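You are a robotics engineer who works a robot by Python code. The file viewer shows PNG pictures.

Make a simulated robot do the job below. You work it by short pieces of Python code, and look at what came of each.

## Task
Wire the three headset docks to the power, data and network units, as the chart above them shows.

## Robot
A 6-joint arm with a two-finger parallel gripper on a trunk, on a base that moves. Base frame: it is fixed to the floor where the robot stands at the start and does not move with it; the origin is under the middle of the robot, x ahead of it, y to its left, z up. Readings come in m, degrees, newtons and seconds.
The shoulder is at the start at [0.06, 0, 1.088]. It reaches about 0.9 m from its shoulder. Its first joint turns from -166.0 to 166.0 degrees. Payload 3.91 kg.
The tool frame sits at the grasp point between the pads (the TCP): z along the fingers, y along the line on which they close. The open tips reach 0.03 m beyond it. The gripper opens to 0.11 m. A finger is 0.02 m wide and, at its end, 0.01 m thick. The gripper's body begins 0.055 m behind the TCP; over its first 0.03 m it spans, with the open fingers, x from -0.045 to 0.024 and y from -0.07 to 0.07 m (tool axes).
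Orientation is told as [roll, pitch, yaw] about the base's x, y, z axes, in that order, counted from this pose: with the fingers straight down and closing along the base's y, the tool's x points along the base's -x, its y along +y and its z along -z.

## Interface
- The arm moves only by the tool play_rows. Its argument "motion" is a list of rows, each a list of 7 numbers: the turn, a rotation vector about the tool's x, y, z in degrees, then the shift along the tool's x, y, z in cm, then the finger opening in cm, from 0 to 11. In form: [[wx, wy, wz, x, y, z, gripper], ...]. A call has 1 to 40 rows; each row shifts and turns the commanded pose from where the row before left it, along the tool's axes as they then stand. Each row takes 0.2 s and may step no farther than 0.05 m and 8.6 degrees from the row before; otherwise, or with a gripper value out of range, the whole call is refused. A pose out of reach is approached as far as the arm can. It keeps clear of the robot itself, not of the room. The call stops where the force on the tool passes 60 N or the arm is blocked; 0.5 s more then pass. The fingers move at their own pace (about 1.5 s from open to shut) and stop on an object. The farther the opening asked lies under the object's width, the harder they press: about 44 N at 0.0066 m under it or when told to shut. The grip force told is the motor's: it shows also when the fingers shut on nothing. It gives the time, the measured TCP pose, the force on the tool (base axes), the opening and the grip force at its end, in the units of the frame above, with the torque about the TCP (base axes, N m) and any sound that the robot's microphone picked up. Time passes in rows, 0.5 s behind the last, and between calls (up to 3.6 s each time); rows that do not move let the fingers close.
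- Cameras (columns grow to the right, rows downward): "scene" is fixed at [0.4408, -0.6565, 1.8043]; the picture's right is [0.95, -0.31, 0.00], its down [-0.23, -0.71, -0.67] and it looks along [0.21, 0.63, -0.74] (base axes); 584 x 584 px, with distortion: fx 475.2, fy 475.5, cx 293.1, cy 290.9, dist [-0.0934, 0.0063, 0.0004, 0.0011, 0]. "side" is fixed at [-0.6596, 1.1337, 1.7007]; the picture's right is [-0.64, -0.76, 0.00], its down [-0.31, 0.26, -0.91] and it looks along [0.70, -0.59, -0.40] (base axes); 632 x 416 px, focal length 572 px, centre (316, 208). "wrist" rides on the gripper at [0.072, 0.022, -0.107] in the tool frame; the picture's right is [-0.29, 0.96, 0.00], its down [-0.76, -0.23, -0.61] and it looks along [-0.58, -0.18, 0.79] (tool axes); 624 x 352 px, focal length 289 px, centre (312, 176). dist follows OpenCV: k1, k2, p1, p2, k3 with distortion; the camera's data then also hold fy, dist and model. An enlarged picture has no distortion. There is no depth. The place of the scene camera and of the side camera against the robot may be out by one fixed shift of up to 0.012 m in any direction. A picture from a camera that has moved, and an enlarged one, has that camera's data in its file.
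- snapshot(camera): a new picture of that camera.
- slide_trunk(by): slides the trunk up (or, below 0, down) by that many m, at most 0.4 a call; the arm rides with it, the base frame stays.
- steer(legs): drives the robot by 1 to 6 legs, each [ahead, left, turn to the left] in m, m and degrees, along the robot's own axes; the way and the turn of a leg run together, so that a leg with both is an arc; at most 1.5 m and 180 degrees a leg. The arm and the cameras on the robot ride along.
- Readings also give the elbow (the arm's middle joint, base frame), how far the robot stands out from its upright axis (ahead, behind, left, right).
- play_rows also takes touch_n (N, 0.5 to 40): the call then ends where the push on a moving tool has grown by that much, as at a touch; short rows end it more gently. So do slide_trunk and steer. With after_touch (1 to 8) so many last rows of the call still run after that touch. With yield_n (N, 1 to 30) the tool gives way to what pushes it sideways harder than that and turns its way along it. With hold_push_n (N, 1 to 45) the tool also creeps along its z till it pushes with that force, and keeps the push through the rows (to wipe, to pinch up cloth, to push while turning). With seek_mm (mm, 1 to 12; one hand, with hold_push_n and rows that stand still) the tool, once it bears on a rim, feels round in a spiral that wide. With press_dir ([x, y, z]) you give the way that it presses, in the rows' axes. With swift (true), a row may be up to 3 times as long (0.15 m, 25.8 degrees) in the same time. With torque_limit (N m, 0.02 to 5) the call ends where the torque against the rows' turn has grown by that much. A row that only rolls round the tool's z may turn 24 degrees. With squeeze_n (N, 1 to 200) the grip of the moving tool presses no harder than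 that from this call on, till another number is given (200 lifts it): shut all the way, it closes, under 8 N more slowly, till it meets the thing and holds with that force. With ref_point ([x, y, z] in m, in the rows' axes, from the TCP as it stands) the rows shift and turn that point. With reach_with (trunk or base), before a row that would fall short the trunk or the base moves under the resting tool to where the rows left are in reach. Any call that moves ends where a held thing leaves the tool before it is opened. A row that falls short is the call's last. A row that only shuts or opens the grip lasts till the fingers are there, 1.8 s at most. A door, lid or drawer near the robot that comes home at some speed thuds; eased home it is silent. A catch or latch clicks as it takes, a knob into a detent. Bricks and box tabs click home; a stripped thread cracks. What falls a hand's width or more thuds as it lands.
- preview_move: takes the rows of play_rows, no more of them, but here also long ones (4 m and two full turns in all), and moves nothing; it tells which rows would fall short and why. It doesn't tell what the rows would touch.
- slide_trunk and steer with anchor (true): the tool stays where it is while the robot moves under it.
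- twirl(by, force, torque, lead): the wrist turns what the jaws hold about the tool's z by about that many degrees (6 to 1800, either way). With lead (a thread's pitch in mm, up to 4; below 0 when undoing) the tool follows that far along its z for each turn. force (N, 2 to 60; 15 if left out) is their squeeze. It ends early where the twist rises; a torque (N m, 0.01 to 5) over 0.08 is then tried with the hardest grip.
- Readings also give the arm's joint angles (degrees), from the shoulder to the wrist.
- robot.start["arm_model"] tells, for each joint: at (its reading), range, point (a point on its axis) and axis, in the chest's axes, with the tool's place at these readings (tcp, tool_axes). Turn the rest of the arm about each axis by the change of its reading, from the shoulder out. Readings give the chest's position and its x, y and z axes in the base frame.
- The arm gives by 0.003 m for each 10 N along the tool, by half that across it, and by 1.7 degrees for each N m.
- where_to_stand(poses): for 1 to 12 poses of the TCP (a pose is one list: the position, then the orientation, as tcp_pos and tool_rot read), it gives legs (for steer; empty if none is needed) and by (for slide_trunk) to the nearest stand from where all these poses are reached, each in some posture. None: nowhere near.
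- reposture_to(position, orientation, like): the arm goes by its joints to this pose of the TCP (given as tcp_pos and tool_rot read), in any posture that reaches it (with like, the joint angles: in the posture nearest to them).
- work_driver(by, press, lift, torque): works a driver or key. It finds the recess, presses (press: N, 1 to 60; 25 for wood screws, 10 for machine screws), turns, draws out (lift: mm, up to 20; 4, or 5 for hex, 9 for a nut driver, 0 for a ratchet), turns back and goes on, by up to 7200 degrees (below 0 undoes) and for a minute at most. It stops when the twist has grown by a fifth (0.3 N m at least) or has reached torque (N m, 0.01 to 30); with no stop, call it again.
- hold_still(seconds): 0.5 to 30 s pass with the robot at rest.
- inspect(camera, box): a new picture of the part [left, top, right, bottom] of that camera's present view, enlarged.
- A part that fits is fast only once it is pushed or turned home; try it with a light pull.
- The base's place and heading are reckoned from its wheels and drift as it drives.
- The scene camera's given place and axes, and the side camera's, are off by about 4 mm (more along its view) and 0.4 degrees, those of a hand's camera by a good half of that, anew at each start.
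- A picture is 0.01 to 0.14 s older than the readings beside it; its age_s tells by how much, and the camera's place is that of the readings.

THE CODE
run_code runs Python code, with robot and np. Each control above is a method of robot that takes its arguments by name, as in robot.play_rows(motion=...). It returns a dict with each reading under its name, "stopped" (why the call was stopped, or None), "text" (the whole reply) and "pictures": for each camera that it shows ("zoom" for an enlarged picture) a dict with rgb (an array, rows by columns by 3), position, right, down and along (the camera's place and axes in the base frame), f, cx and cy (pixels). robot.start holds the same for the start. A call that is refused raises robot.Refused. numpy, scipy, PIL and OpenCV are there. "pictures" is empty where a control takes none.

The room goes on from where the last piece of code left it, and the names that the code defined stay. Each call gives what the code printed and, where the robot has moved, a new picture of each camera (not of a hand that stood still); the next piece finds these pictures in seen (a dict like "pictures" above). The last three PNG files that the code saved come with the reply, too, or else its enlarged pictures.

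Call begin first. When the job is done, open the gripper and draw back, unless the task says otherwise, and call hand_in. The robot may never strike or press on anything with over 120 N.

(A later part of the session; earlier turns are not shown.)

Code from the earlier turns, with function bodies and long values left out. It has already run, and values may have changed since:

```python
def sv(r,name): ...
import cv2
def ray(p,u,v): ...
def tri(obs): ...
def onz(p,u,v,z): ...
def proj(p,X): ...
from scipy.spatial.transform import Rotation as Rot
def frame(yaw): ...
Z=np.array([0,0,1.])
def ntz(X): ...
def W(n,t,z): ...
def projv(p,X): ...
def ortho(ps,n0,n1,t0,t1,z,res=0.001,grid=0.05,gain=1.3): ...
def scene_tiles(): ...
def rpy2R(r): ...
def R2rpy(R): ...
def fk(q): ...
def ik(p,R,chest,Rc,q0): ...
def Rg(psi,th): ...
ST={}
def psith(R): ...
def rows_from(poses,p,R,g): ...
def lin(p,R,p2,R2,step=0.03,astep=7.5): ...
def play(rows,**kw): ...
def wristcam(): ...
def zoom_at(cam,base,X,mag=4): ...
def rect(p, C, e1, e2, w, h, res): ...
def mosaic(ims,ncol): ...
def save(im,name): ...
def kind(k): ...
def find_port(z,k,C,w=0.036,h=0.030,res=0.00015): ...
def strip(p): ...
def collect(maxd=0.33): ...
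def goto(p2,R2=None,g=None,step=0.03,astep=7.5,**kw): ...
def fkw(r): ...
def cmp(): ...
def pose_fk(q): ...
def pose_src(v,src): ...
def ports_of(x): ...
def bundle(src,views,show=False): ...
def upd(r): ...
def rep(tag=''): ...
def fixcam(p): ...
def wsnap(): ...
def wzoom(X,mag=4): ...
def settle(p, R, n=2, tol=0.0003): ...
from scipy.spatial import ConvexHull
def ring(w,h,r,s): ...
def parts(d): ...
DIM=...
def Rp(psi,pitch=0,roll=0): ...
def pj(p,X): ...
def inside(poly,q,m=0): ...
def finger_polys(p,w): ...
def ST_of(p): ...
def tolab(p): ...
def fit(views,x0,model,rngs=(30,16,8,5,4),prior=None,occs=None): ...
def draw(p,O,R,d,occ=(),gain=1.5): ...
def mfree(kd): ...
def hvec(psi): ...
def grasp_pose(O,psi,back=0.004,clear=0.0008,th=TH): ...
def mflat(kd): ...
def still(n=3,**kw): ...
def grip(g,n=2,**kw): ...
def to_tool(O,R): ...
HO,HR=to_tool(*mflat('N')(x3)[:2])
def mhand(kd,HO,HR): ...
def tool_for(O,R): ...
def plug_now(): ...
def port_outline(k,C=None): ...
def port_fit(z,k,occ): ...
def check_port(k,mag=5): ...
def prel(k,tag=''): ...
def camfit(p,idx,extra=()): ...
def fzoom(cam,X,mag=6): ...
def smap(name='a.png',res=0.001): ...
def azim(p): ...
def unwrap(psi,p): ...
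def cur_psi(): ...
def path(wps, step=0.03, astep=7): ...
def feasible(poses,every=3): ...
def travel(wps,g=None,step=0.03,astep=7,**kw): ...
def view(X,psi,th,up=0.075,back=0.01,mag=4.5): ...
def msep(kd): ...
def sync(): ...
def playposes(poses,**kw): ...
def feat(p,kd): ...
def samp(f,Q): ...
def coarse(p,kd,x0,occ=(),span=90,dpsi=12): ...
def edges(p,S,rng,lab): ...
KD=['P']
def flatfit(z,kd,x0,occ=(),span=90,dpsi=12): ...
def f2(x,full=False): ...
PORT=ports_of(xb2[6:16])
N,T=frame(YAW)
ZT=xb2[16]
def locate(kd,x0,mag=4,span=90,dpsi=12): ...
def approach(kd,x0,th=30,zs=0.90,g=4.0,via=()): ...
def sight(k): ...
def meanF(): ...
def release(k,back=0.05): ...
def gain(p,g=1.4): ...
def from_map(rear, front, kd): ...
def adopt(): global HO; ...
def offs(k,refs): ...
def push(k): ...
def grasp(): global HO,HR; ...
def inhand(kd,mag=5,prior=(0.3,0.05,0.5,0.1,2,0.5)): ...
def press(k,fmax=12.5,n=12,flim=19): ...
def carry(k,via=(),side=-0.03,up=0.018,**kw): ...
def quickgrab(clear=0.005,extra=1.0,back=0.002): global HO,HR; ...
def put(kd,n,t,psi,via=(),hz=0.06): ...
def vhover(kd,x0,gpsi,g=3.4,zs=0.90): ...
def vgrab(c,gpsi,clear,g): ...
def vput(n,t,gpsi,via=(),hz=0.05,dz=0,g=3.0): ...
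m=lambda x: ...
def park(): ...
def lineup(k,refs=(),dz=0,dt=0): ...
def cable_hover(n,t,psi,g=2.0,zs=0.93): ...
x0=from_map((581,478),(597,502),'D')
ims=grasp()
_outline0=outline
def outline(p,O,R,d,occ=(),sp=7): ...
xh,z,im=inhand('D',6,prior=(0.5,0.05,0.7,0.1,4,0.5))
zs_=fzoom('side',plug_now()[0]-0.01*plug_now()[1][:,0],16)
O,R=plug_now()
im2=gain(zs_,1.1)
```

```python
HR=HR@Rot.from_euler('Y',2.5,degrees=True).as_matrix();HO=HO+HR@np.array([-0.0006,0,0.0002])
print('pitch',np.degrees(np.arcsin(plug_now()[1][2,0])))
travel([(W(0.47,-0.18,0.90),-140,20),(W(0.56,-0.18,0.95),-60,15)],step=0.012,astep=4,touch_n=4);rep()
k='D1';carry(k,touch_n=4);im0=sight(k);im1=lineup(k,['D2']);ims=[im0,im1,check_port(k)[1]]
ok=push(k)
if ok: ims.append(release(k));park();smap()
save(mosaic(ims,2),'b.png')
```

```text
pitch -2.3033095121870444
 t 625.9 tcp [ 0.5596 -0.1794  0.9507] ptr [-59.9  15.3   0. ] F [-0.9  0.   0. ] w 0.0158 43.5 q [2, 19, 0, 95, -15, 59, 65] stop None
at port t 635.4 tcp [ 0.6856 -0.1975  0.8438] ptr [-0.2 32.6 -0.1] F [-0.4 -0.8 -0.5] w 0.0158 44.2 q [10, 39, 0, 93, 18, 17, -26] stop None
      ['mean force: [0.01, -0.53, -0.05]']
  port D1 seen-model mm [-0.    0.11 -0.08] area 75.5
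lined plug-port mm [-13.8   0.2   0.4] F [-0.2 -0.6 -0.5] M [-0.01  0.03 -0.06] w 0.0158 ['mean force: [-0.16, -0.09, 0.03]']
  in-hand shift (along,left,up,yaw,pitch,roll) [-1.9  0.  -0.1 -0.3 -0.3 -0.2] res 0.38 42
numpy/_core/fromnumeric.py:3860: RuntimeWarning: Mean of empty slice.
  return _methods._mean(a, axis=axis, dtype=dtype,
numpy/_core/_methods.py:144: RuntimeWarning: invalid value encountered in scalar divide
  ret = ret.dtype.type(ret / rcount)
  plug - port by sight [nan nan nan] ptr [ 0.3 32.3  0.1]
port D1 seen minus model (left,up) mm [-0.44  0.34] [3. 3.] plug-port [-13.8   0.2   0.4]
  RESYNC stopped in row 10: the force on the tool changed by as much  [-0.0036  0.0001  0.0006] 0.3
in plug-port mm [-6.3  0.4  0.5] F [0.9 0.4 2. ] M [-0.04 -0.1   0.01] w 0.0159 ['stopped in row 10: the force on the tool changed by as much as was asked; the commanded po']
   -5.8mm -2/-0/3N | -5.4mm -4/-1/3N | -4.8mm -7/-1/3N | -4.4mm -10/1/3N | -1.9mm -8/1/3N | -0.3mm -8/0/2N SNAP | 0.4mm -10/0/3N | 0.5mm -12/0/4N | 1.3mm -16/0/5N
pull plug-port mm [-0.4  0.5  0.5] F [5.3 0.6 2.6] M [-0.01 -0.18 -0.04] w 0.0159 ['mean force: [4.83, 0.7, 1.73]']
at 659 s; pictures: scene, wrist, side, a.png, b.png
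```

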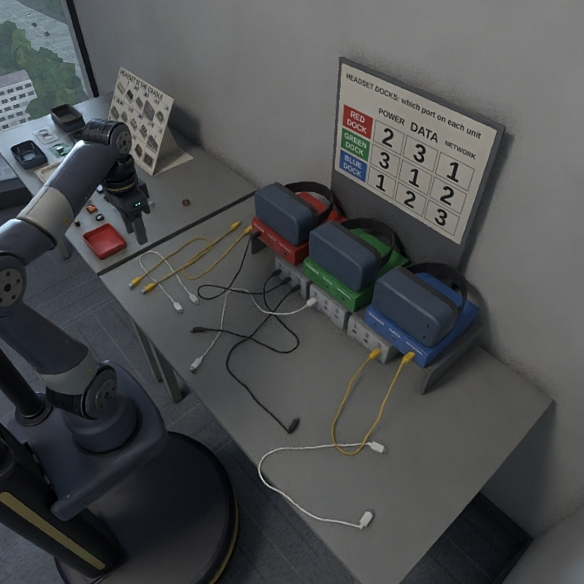

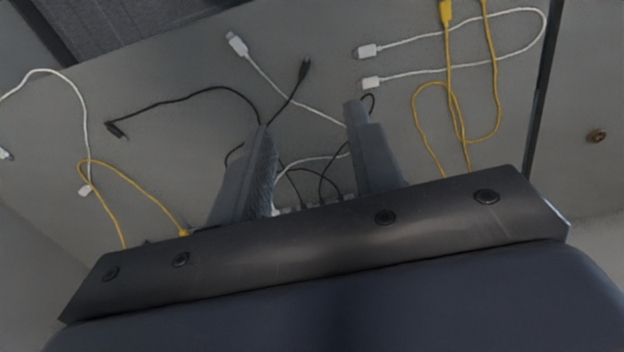

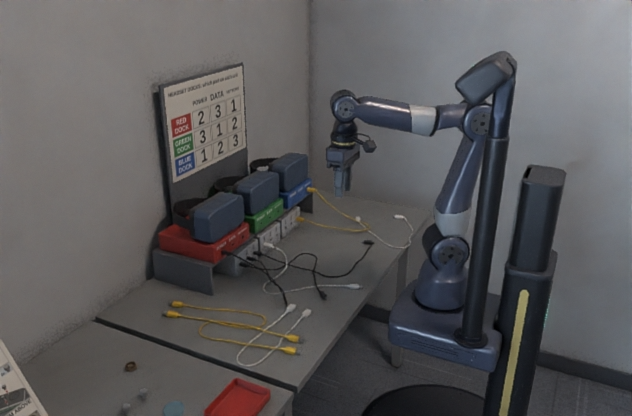

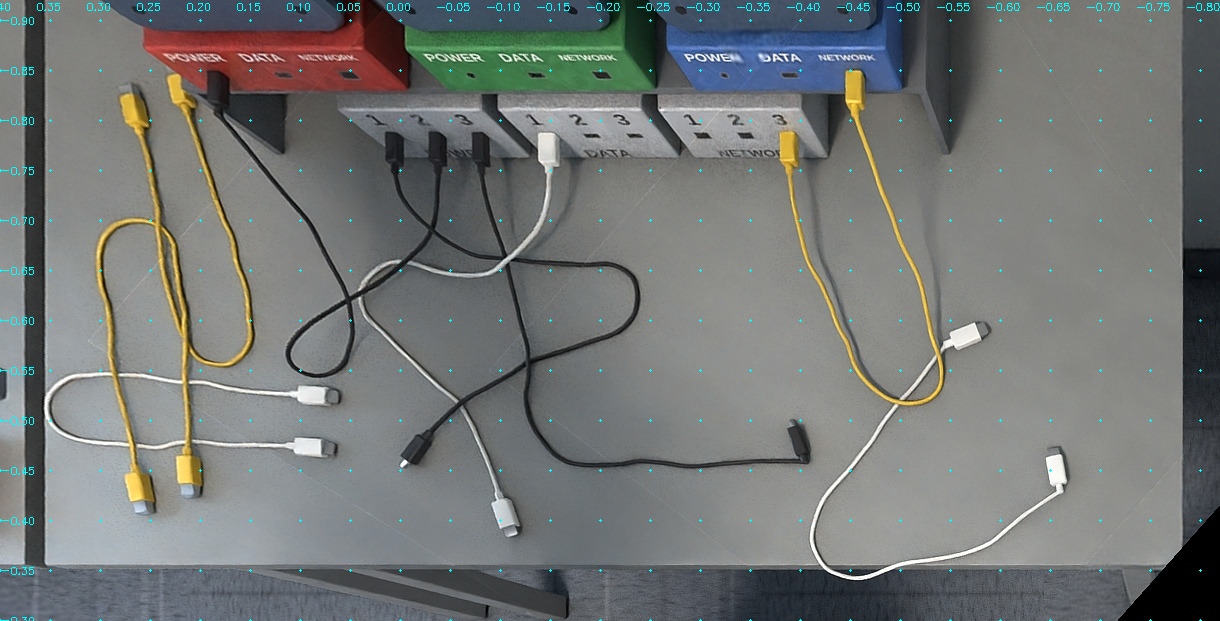

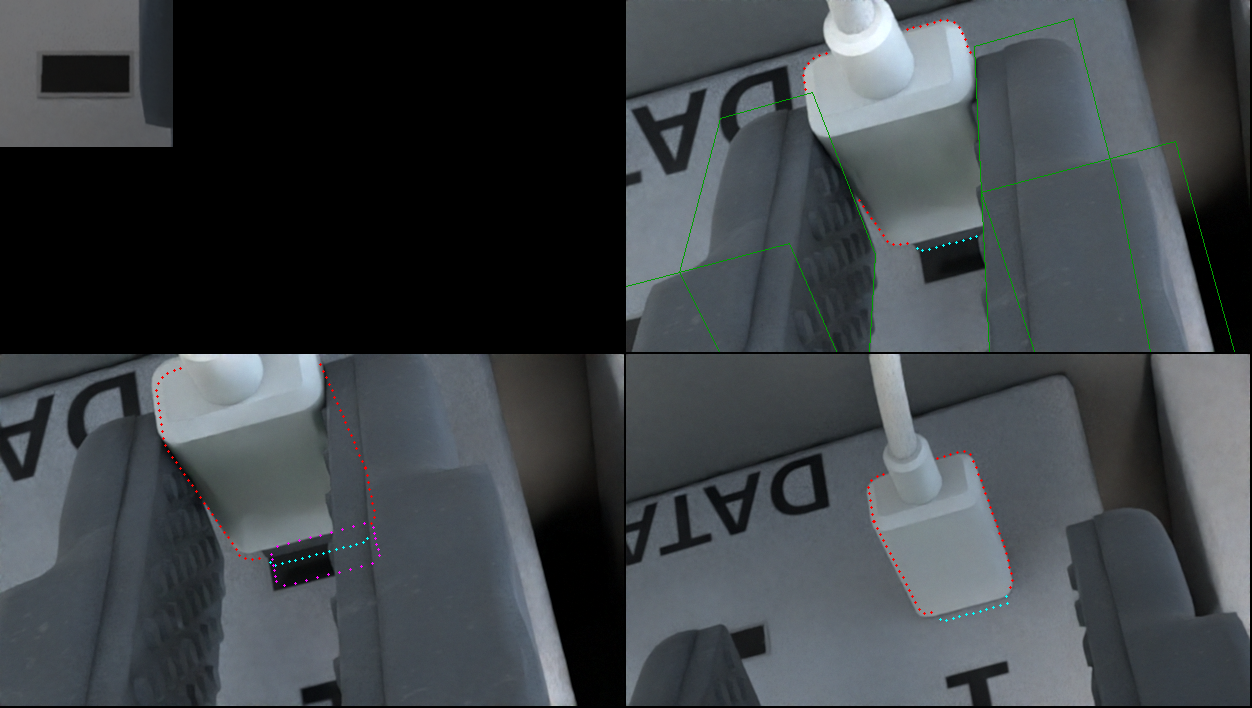

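```python
x0=from_map((953,342),(980,329),'D');print(x0)
im=approach('D',x0,zs=0.97);ims=grasp();save(mosaic([im]+ims,2),'a.png')
```

```text
[ 590.4433 -578.8437  -64.29  ]
hover t 666.2 tcp [ 0.578  -0.5533  0.8288] ptr [-64.1  29.9  -0.1] F [0.4 0.1 0.3] w 0.0398 0.1 q [42, 49, 0, 75, -23, 30, 40] stop None
      ['mean force: [-0.13, -0.39, 0.19]']
  plug [ 589.4 -578.   -67.4] res 0.46 69
  plug [ 590.2 -577.6  -67. ] res 0.43 79
down t 670.4 tcp [ 0.5803 -0.5515  0.7931] ptr [-66.7  29.9  -0.1] F [ 0.5 -0.3  0.1] w 0.0306 0.1 q [41, 53, 0, 75, -29, 28, 49] stop None
      ['mean force: [0.25, -0.25, 0.04]']
  plug [ 590.1 -577.   -67.3] res 0.45 65
closed t 671.9 tcp [ 0.5797 -0.5512  0.7926] ptr [-66.8  29.8  -0.2] F [-0.1  0.2 -0.6] w 0.016 44.4 q [41, 53, 0, 75, -29, 28, 49] stop None
      ['mean force: [-0.06, 0.15, -0.09]']
  in hand [-9.9  0.3 36.5]
  in-hand shift (along,left,up,yaw,pitch,roll) [-0.5 -0.   1.1 -0.  -0.6  0. ] res 0.38 38
at 674 s; pictures: scene, wrist, side, a.png
```

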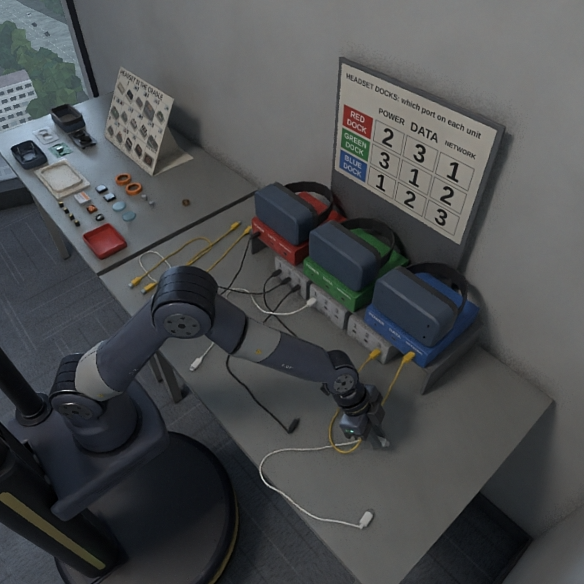

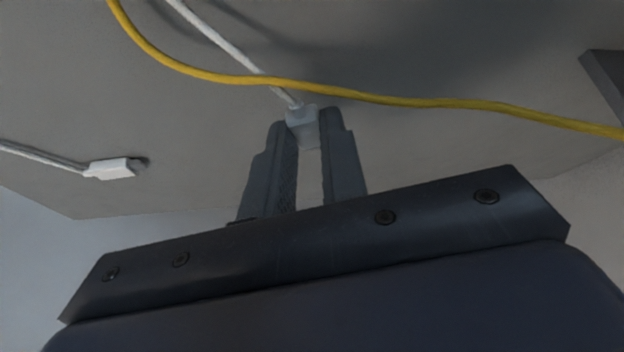

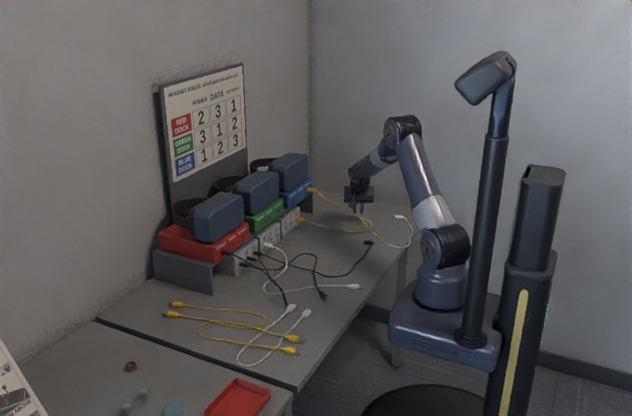

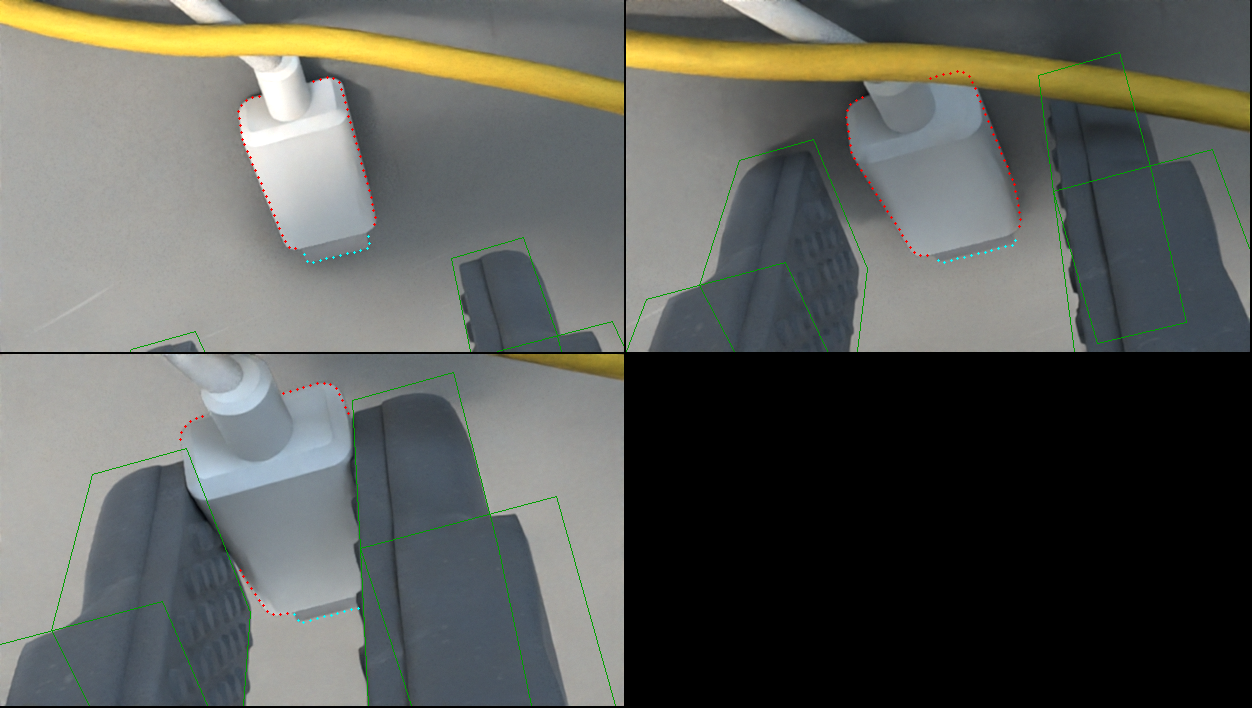

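```python
adopt()
travel([(W(0.545,-0.595,0.815),-70,28),(W(0.49,-0.605,0.82),-75,25),(W(0.46,-0.58,0.92),-70,20),(W(0.47,-0.50,1.03),-55,15)],step=0.01,astep=4,touch_n=4);rep()
save(mosaic([gain(fzoom('side',W(0.5,-0.5,0.85),3.5)),gain(fzoom('scene',W(0.5,-0.5,0.8),3))],2),'a.png')
```

```text
t 688.8 tcp [ 0.4707 -0.4994  1.0302] ptr [-54.7  15.2  -0.1] F [-1.1 -0.1  0.7] w 0.016 43.7 q [49, 23, 0, 75, -2, 67, 6] stop None
at 689 s; pictures: scene, wrist, side, a.png
```

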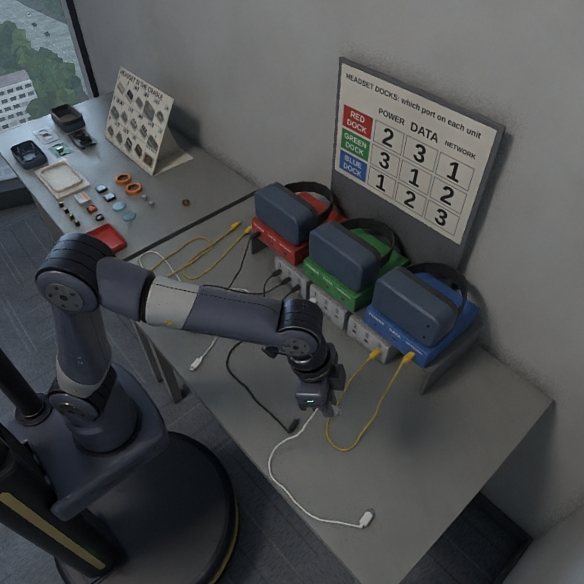

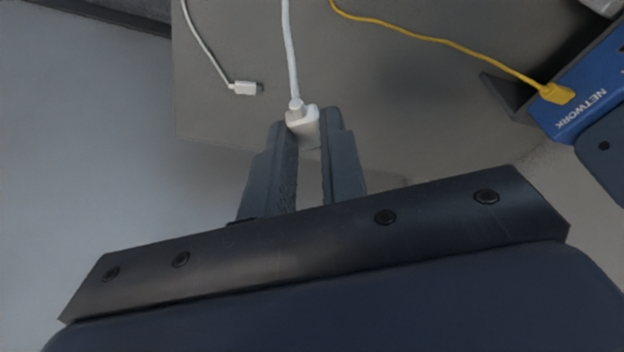

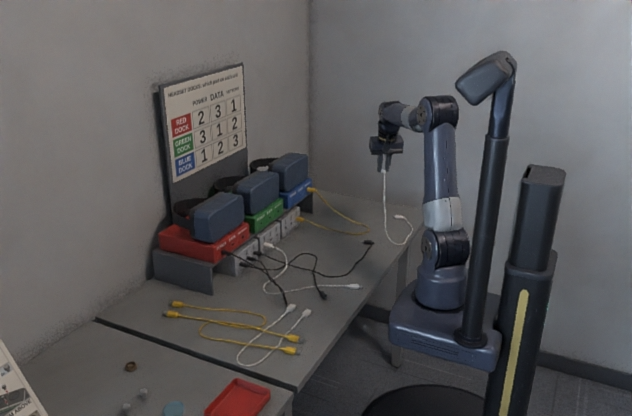

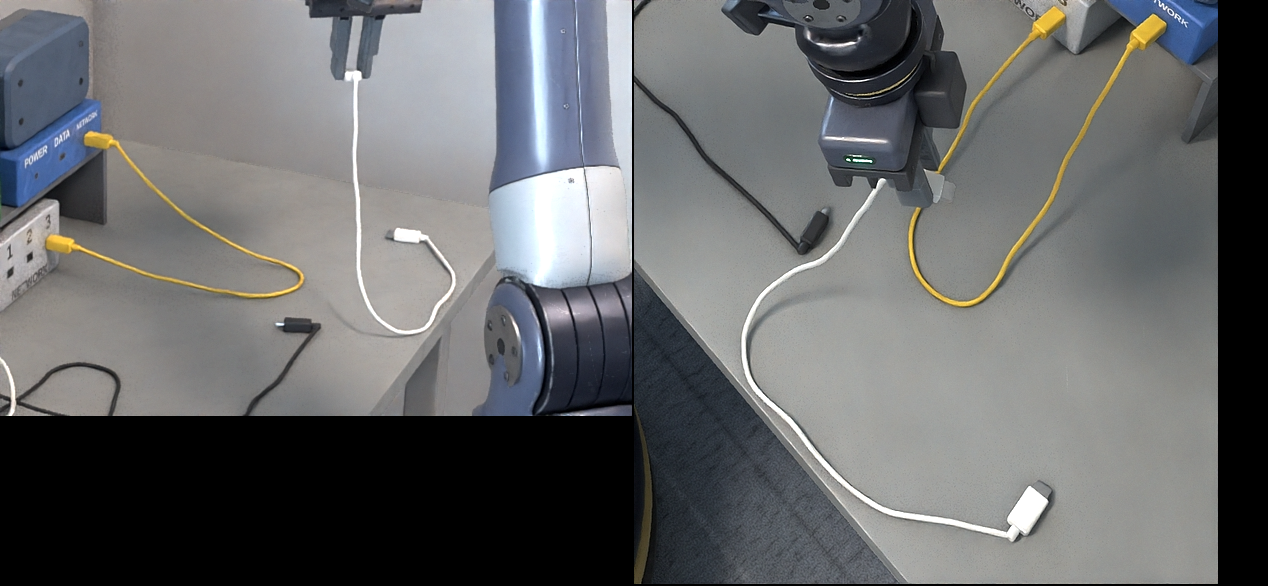

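```python
def offs(k,refs):
    ds=[]
    for kk in refs:
        if kk==k:
            O,R=plug_now();z=wzoom((PORT[k]+O)/2,6);occ=finger_polys(z,ST['w']-0.001);d,n=port_fit(z,k,occ+outline(z,O,R,DIM[kind(k)])[1])
            if d is not None and min(n)>=2: ds.append(np.r_[0,d*1000]);print('  own port',ds[-1].round(2),n)
            continue
        z=wzoom(PORT[kk],6);f,im=find_port(z,kk,PORT[kk],0.026,0.022)
        if f: ds.append(ntz(f[1]-PORT[kk])*1000);print('  ref',kk,ds[-1].round(2))
    if not ds: ds=[0.5*ntz(ST['d'])*1000];print('  no reference seen')
    O,R=plug_now();e=ntz(O-PORT[k])*1000-np.mean(ds,0);print('  plug - port by sight',e.round(2));return e
def lineup(k,refs=(),dz=0.3,dt=0,n=2):
    kd=kind(k);C=PORT[k]+ST['d']+dz*0.001*Z+dt*0.001*T
    p,R=tool_for(C-0.045*N+0.015*Z,Rp(0));goto(p,R,step=0.01)
    p,R=tool_for(C-0.03*N,Rp(0));goto(p,R,step=0.008,touch_n=5)
    p,R=tool_for(C-(DIM[kd]['Ln']/1000+0.0045)*N,Rp(0));goto(p,R,step=0.006,touch_n=5);still(3);e=prel(k,'lined')
    xh,z,im=inhand(kd)
    for i in range(n):
        e=offs(k,refs)-np.array([0,dt,dz])
        if np.hypot(e[1],e[2])<0.5 or np.hypot(e[1],e[2])>3: break
        goto(ST['cp']-0.6*(e[1]*T+e[2]*Z)*0.001);still(3)
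    return im
def plug_in(k,refs,**kw):
    carry(k,touch_n=4,**kw);im0=sight(k);im1=lineup(k,refs);ims=[im0,im1,check_port(k)[1]]
    ok=push(k)
    if ok: ims.append(release(k));park();smap()
    save(mosaic(ims,2),'b.png');return ok
travel([(W(0.58,-0.40,0.98),-25,18)],step=0.012,astep=4,touch_n=4)
k='D3';plug_in(k,['D3','D2'])
```

```text
at port t 706.4 tcp [ 0.6879 -0.2793  0.8429] ptr [ 0. 30. -0.] F [-0.1 -0.3  0.5] w 0.016 43.9 q [20, 42, 0, 86, 23, 26, -38] stop None
      ['mean force: [-0.43, -0.06, -0.12]']
  port D3 seen-model mm [-0.    0.11  0.52] area 67.0
lined plug-port mm [-14.4   0.2   1.3] F [-0.   0.4 -0.3] M [0.01 0.03 0.  ] w 0.016 ['mean force: [0.08, -0.19, -0.08]']
  in-hand shift (along,left,up,yaw,pitch,roll) [-0.1  0.   0.1 -0.4 -0.9 -0.2] res 0.31 41
  own port [ 0.    0.14 -0.58] [2. 3.]
  ref D2 [-0.    0.1  -0.54]
  plug - port by sight [-14.37   0.11   1.81]
  own port [ 0.   -0.2  -0.68] [3. 3.]
  ref D2 [-0.   -0.16 -0.69]
  plug - port by sight [-14.48  -0.6    1.1 ]
port D3 seen minus model (left,up) mm [-0.    0.66] [4. 3.] plug-port [-14.    0.1   0.6]
  RESYNC stopped in row 9: the force on the tool changed by as much a [-0.0051 -0.0005  0.0012] 0.1
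in plug-port mm [-7.7 -0.1  0.6] F [-2.1 -0.9  1.6] M [ 0.01 -0.02 -0.04] w 0.016 ['stopped in row 9: the force on the tool changed by as much as was asked; the commanded pos']
   -7.8mm -4/0/3N | -7.0mm -5/1/2N | -5.9mm -7/-1/2N | -5.6mm -9/0/3N | -3.4mm -9/-0/2N | -1.9mm -8/0/3N SNAP | -1.2mm -9/0/3N | -0.8mm -12/-1/3N | 0.0mm -15/-1/5N
pull plug-port mm [-1.9 -0.4  1.6] F [ 6.5 -0.1 -0.8] M [-0.02 -0.14 -0.02] w 0.016 ['mean force: [5.47, 2.51, -0.37]']
at 734 s; pictures: scene, wrist, side, a.png, b.png
```

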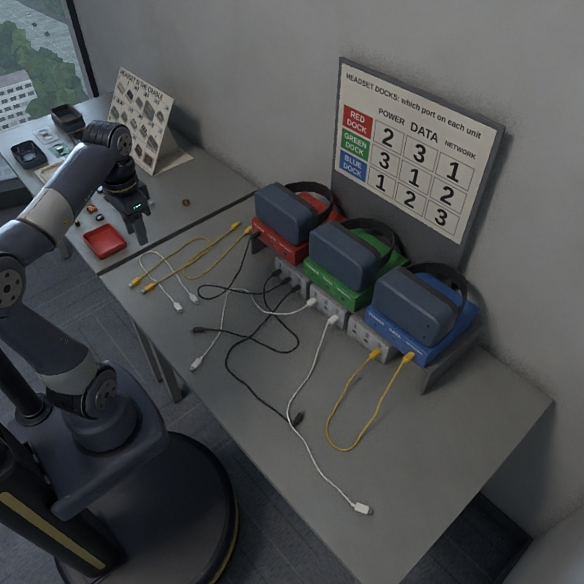

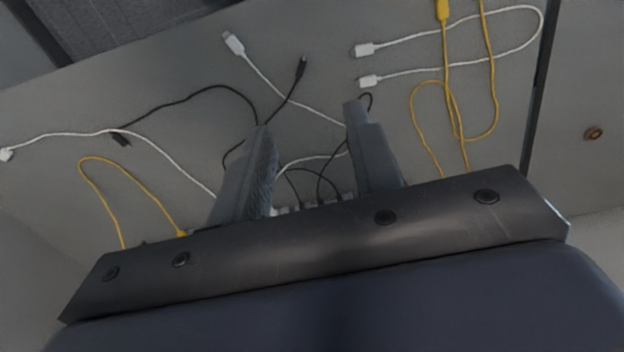

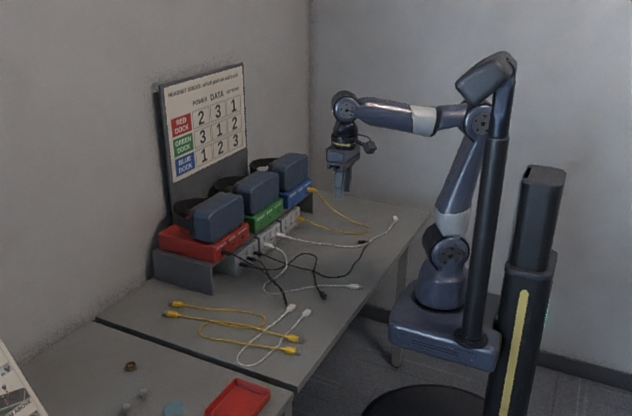

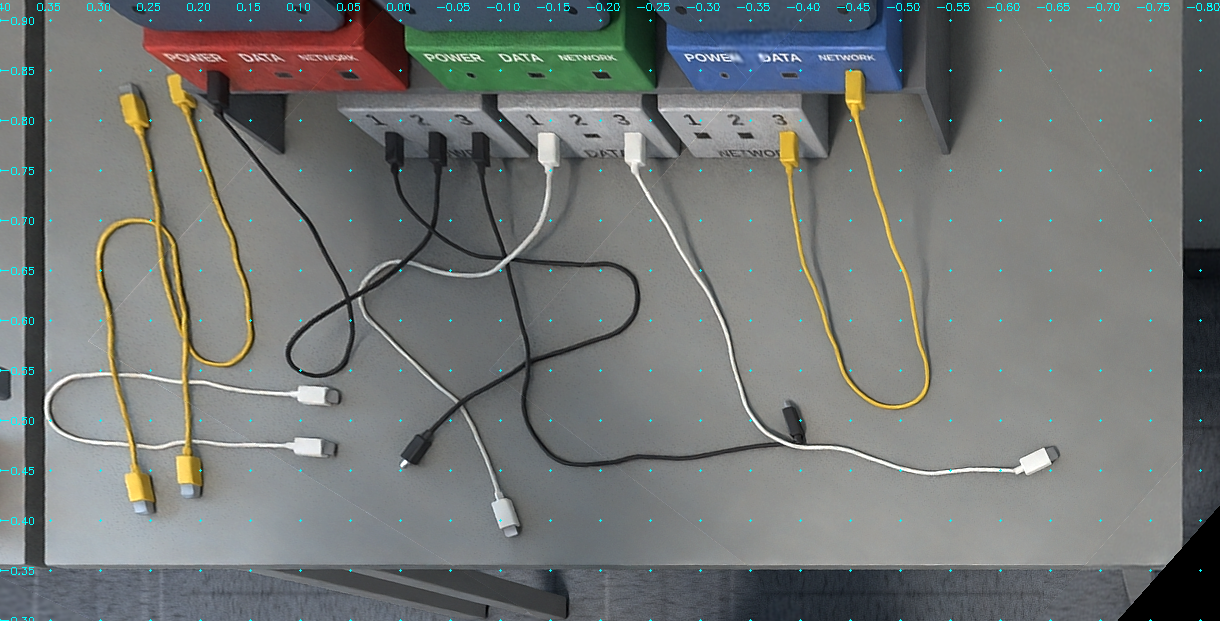

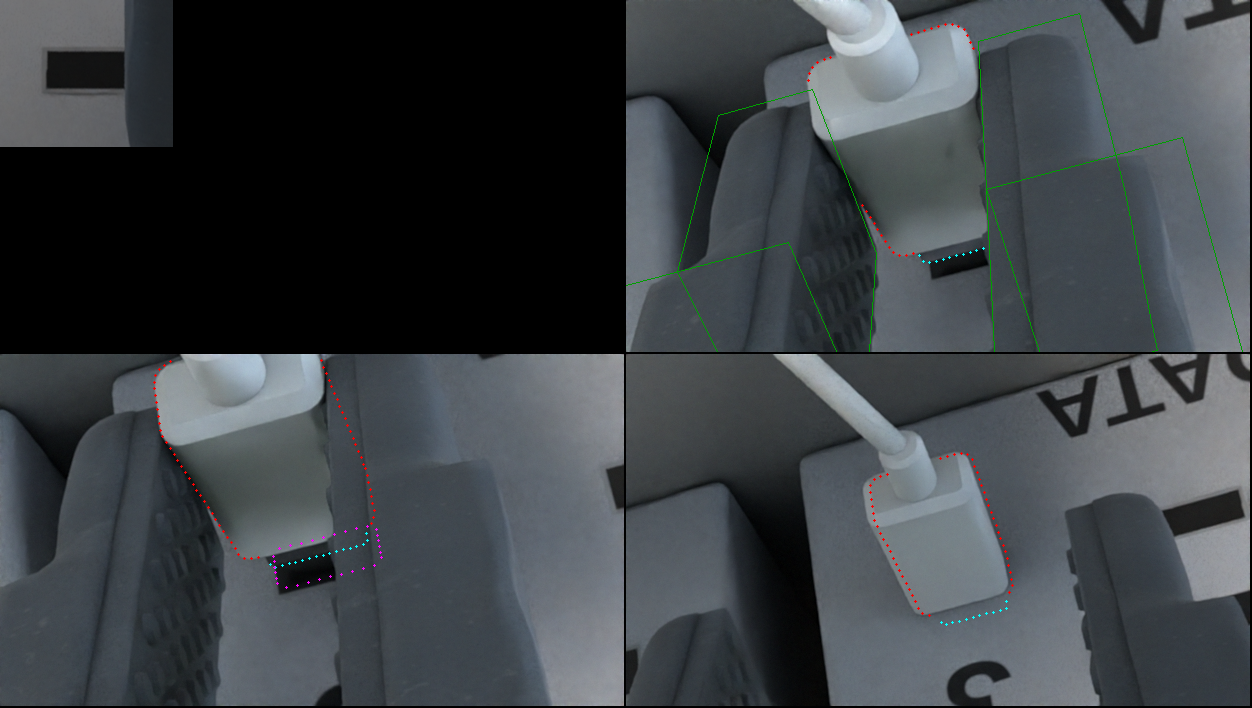

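```python
def inhand(kd,mag=5,prior=(1.0,0.05,0.12,0.1,1.5,0.5)):
    m=mhand(kd,HO,HR);O,R,d=m(np.zeros(6));z=wzoom(O-0.006*R[:,0],mag);occ=finger_polys(z,ST['w']+0.002);KD[0]=kd
    x,e,n=fit([z],np.zeros(6),m,rngs=(12,8,5,4),occs=[occ],prior=prior);print('  in-hand shift (along,left,up,yaw,pitch,roll)',x.round(1),'res',round(e,2),n)
    return x,z,draw(z,*m(x),occ)
_carry0=carry
def carry(k,via=(),side=-0.037,up=0.018,**kw): return _carry0(k,via,side,up,**kw)
def release(k,back=0.05):
    kd=kind(k);F=meanF()
    playposes([(ST['cp']+F[0]*0.00028*N,ST['cR'])]*3);F=meanF()
    for i in range(6):
        if F[0]>1.8: break
        playposes([(ST['cp']+np.clip((F[0]-2.8)*0.00025,-0.0012,0)*N,ST['cR'])]*3);F=meanF()
    e=prel(k,'pull');playposes([(ST['cp']+(F[0]+4)*0.0003*N,ST['cR'])]*3)
    grip(DIM[kd]['w']/10+0.9,3);sync()
    goto(ST['cp']-0.003*N);goto(ST['cp']-0.03*ST['cR'][:,2],step=0.01);goto(ST['cp']-0.022*N+0.015*Z,g=4);still(2)
    z=wzoom(PORT[k]-0.015*N,4.5)
    return draw(z,PORT[k],Rp(0),DIM[kd])
x0=from_map((1023,467),(1048,455),'D');print(x0)
im=approach('D',x0,zs=0.97);ims=grasp();save(mosaic([im]+ims,2),'a.png')
```

```text
[ 464.9284 -647.8509  -64.359 ]
hover t 741.8 tcp [ 0.4532 -0.6229  0.8276] ptr [-64.3  30.   -0.1] F [-0.2 -1.4  0.5] w 0.0397 0.1 q [58, 46, 0, 82, -9, 23, 15] stop None
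      ['mean force: [-0.06, 0.11, 0.21]']
  plug [ 464.8 -647.5  -63.8] res 0.54 69
  plug [ 465.8 -648.5  -63.3] res 0.53 77
down t 745.9 tcp [ 0.454  -0.6234  0.7927] ptr [-63.3  30.1   0.6] F [-0.1 -0.2  0.1] w 0.0306 0.1 q [58, 50, 0, 83, -8, 18, 12] stop None
      ['mean force: [-0.31, 0.13, -0.04]']
  plug [ 465.2 -647.1  -64.1] res 0.5 76
closed t 747.4 tcp [ 0.4546 -0.623   0.7927] ptr [-63.2  30.1   0.5] F [ 0.8 -0.9  2. ] w 0.0156 44.5 q [58, 50, 0, 83, -8, 18, 12] stop None
      ['mean force: [0.5, -0.59, 1.81]']
  in hand [-9.4  0.3 36.2]
  in-hand shift (along,left,up,yaw,pitch,roll) [-1.5 -0.   0.   0.  -0.8 -0. ] res 0.07 38
at 749 s; pictures: scene, wrist, side, a.png
```

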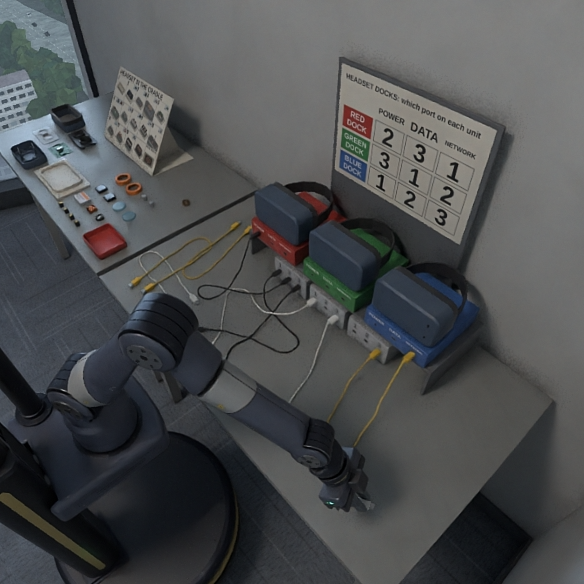

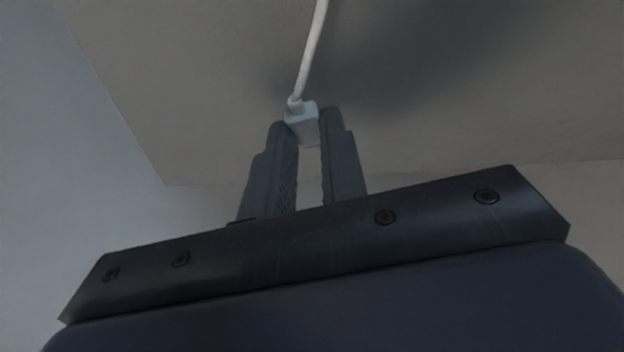

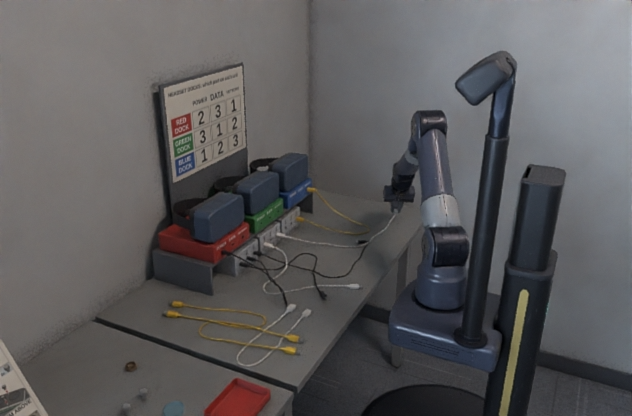

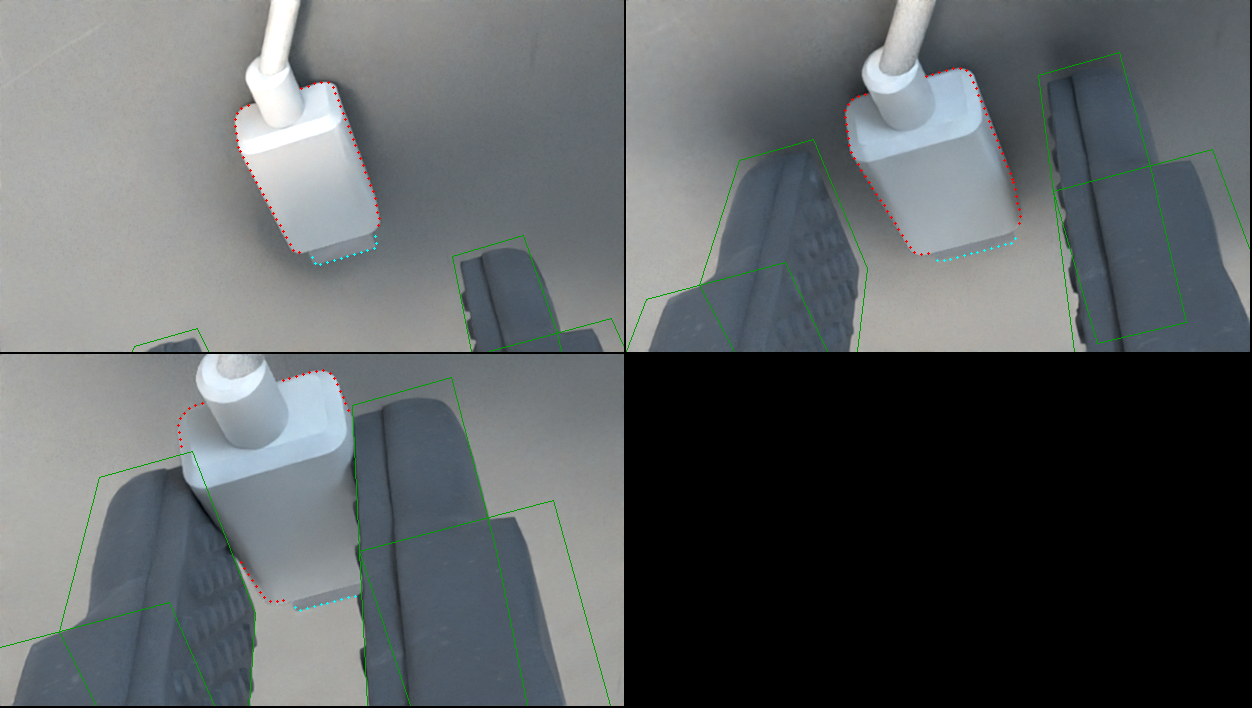

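```python
adopt()
grasp_pose.__defaults__=(0.005,0.0008,30)
travel([(W(0.47,-0.58,0.90),-60,22),(W(0.52,-0.42,1.12),-40,18),(W(0.56,-0.15,1.16),-10,18),(W(0.62,-0.02,1.06),0,20)],step=0.012,astep=4,touch_n=4);rep()
k='RD';plug_in(k,['RD','RN'])
```

```text
t 783.7 tcp [ 0.618  -0.0204  1.0614] ptr [ 0.1 20.1 -0. ] F [-0.1  0.1 -0.3] w 0.0156 44.2 q [-14, 18, 0, 78, -5, 65, 15] stop None
at port t 791.7 tcp [ 0.6882 -0.0217  0.9328] ptr [ 0.1 30.4  0.1] F [ 0.7 -0.5 -0.3] w 0.0156 44.3 q [-12, 31, 0, 85, -11, 34, 20] stop None
      ['mean force: [0.07, 0.38, 0.12]']
  port RD seen-model mm [ 0.   -0.19  1.16] area 74.1
lined plug-port mm [-14.4  -1.2   0.2] F [-1.7 -0.2  0.1] M [ 0.02  0.   -0.01] w 0.0156 ['mean force: [-0.17, -0.12, -0.09]']
  in-hand shift (along,left,up,yaw,pitch,roll) [-1.2  0.   0.8 -0.6 -1.2 -0.4] res 0.35 47
  own port [ 0.   -0.2  -0.01] [4. 2.]
  ref RN [ 0.   -0.21 -0.07]
  plug - port by sight [-14.36  -0.95   0.23]
  own port [ 0.    0.28 -0.09] [3. 3.]
  ref RN [ 0.    0.23 -0.07]
  plug - port by sight [-13.78  -0.2    0.44]
port RD seen minus model (left,up) mm [ 0.33 -0.04] [3. 3.] plug-port [-13.8   0.    0.4]
  RESYNC stopped in row 8: the force on the tool changed by as much a [-0.0057 -0.0007 -0.0012] 0.2
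in plug-port mm [-8.5 -0.3  0.3] F [-0.6 -0.7  0.1] M [0.04 0.06 0.02] w 0.0156 ['stopped in row 8: the force on the tool changed by as much as was asked; the commanded pos']
  STUCK at the rim
at 799 s; pictures: scene, wrist, side, b.png
```

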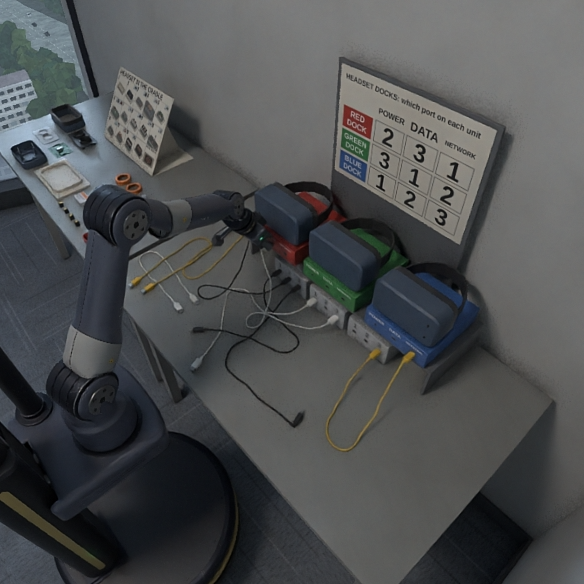

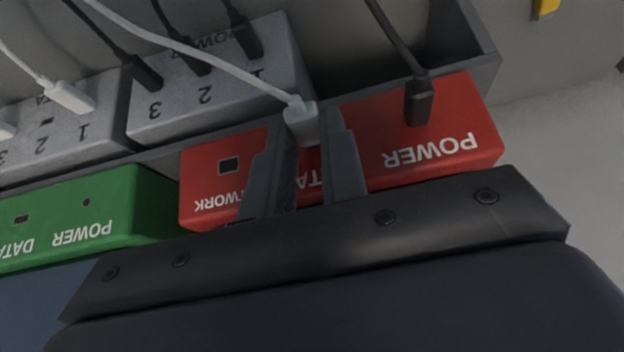

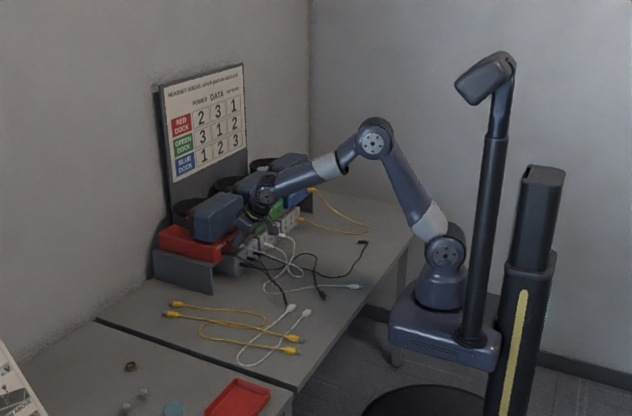

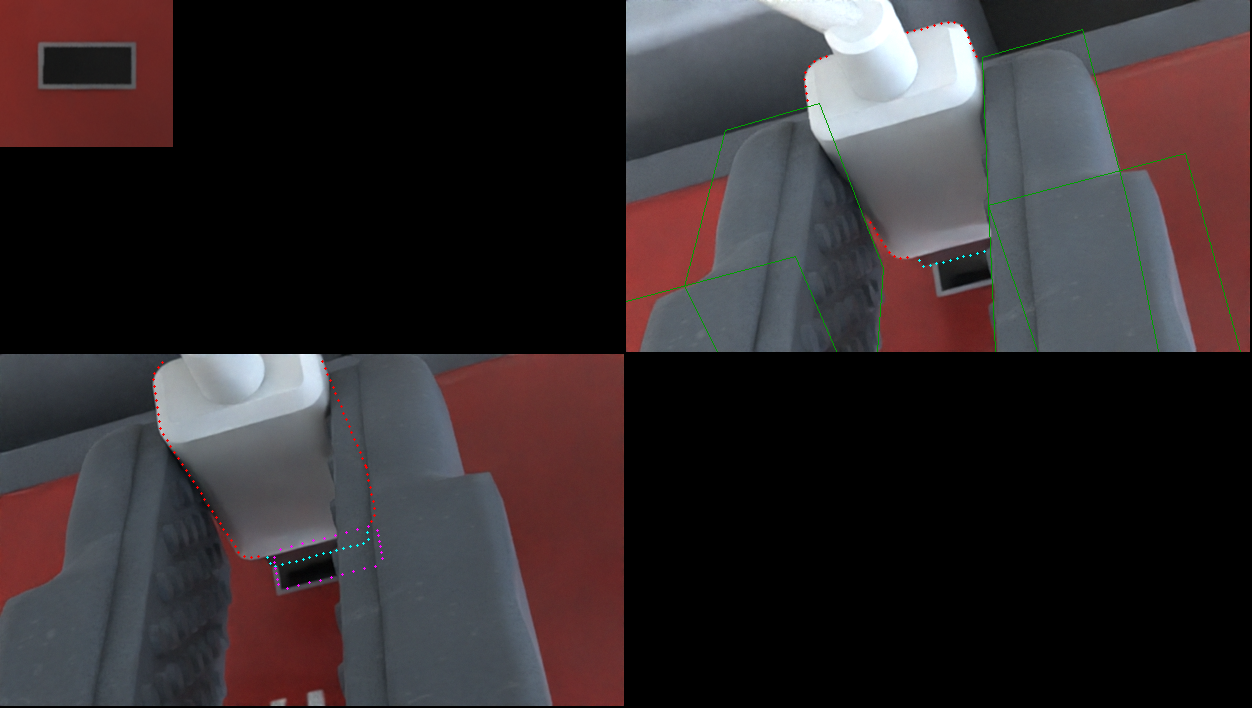

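```python
def sideview(k,mag=16):
    O,R=plug_now();z=fzoom('side',PORT[k]-0.008*N,mag);im=gain(z,1.3)
    return im
a=sideview(k)
goto(ST['cp']-0.002*N-0.0009*Z,step=0.002);still(3);e=offs(k,['RD','RN'])
ok=push(k)
ims=[a,sideview(k)]
if ok: ims.append(release(k));park();smap()
save(mosaic(ims,2),'b.png')
```

```text
ref RN [0.   0.39 0.17]
  plug - port by sight [-9.46 -0.3   0.34]
  RESYNC stopped in row 5: the force on the tool changed by as much a [-0.004  -0.0001  0.0008] 0.2
in plug-port mm [-8.  -0.4  0.2] F [-0.   0.7  3.2] M [ 0.02 -0.06  0.04] w 0.0156 ['stopped in row 5: the force on the tool changed by as much as was asked; the commanded pos']
   -7.4mm -3/0/2N | -6.7mm -5/-0/4N | -5.3mm -7/1/4N | -4.7mm -9/0/4N | -3.0mm -9/1/4N | -1.5mm -8/0/4N SNAP | -0.5mm -9/-0/4N | -0.4mm -12/1/5N | -0.2mm -15/1/5N
pull plug-port mm [-1.8  0.6 -0.1] F [2.  0.4 2.9] M [-0.   -0.11  0.03] w 0.0156 ['mean force: [2.45, 1.3, 2.8]']
at 821 s; pictures: scene, wrist, side, a.png, b.png
```

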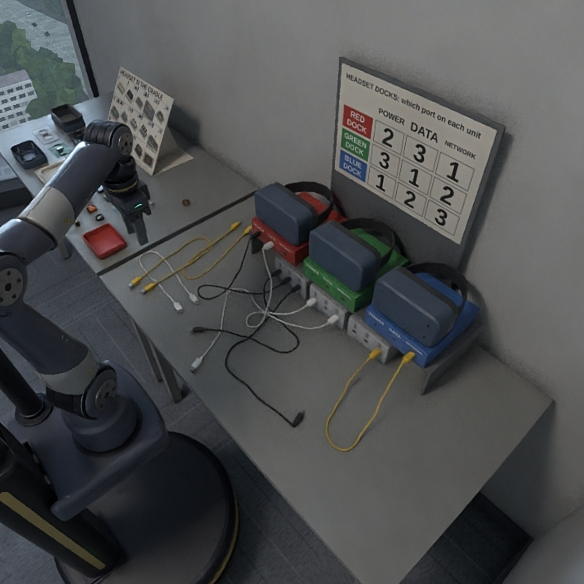

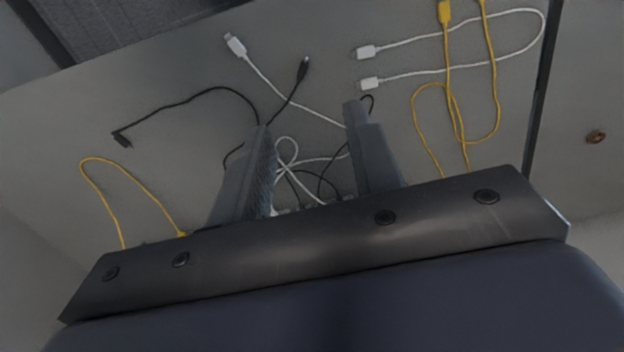

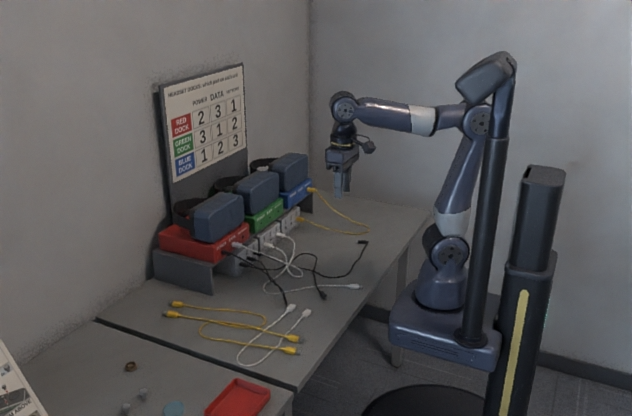

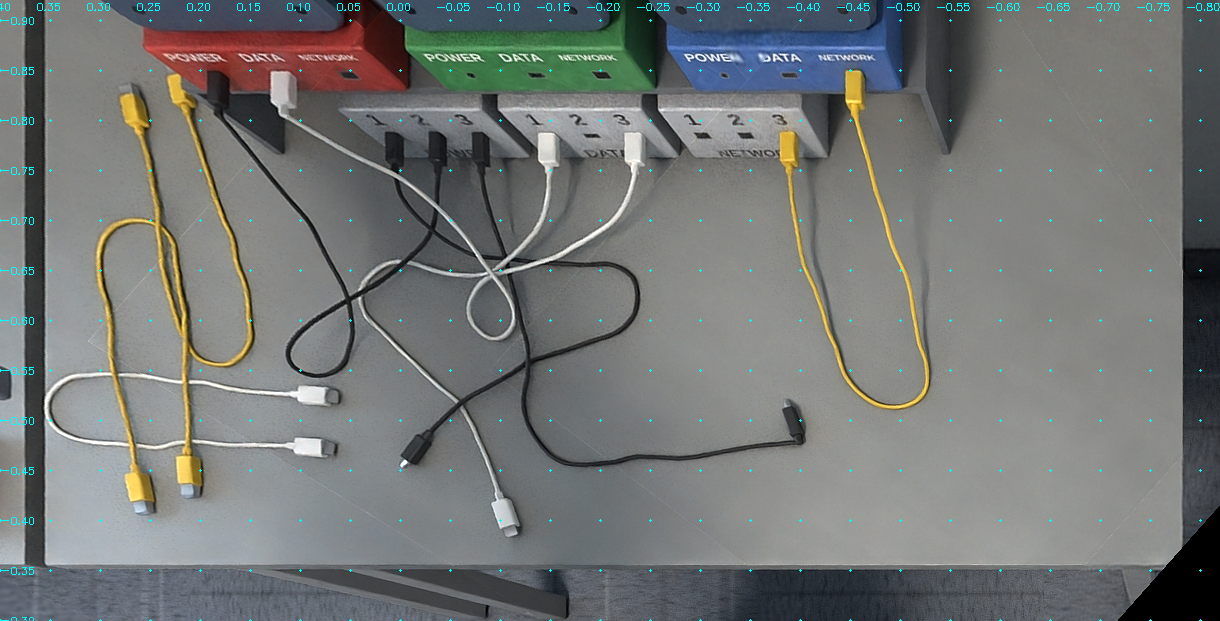

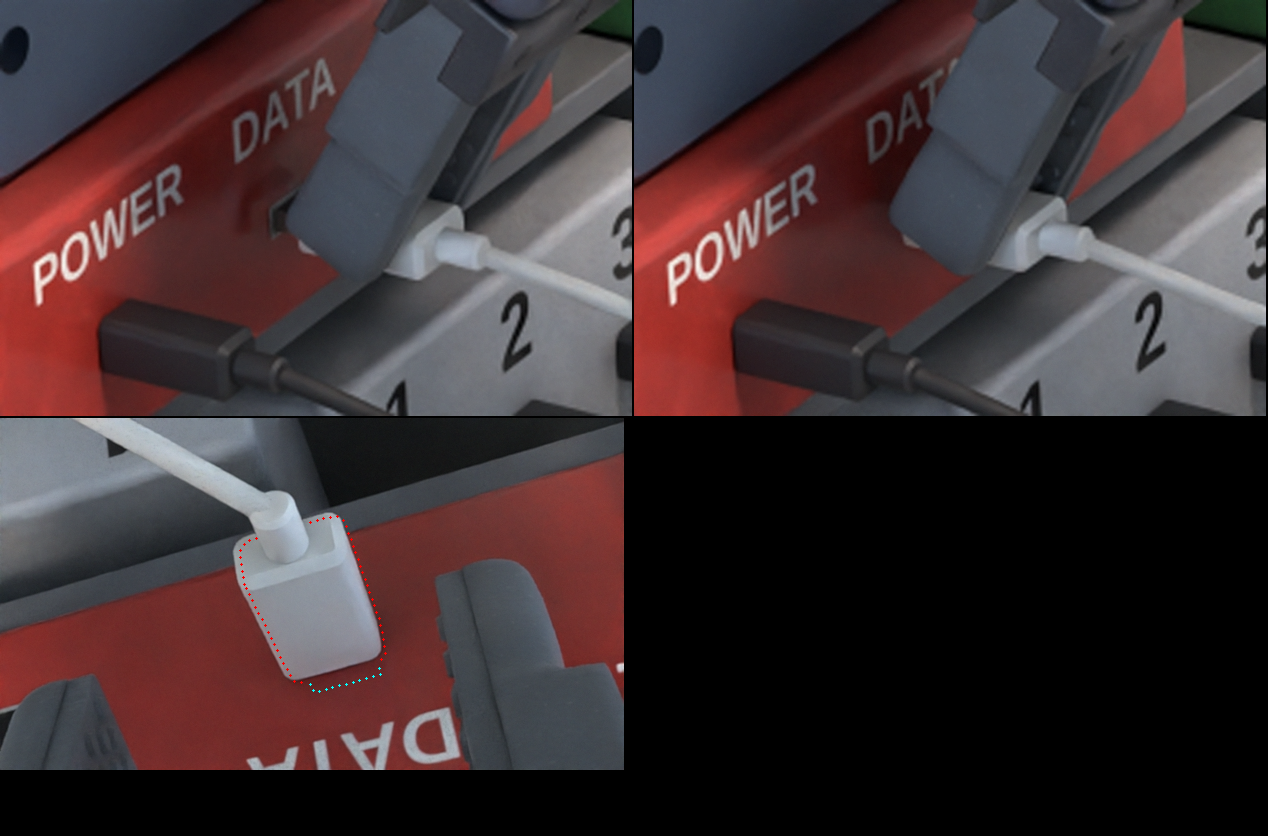

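```python
travel([(W(0.58,0.2,0.98),0,0)],g=11);still()
z=wzoom(W(0.59,0.22,ZT),1.7)
save(mosaic([gain(z),gain(fzoom('side',W(0.6,0.23,ZT),5.5))],2),'a.png')
```

```text
at 825 s; pictures: scene, wrist, side, a.png
```

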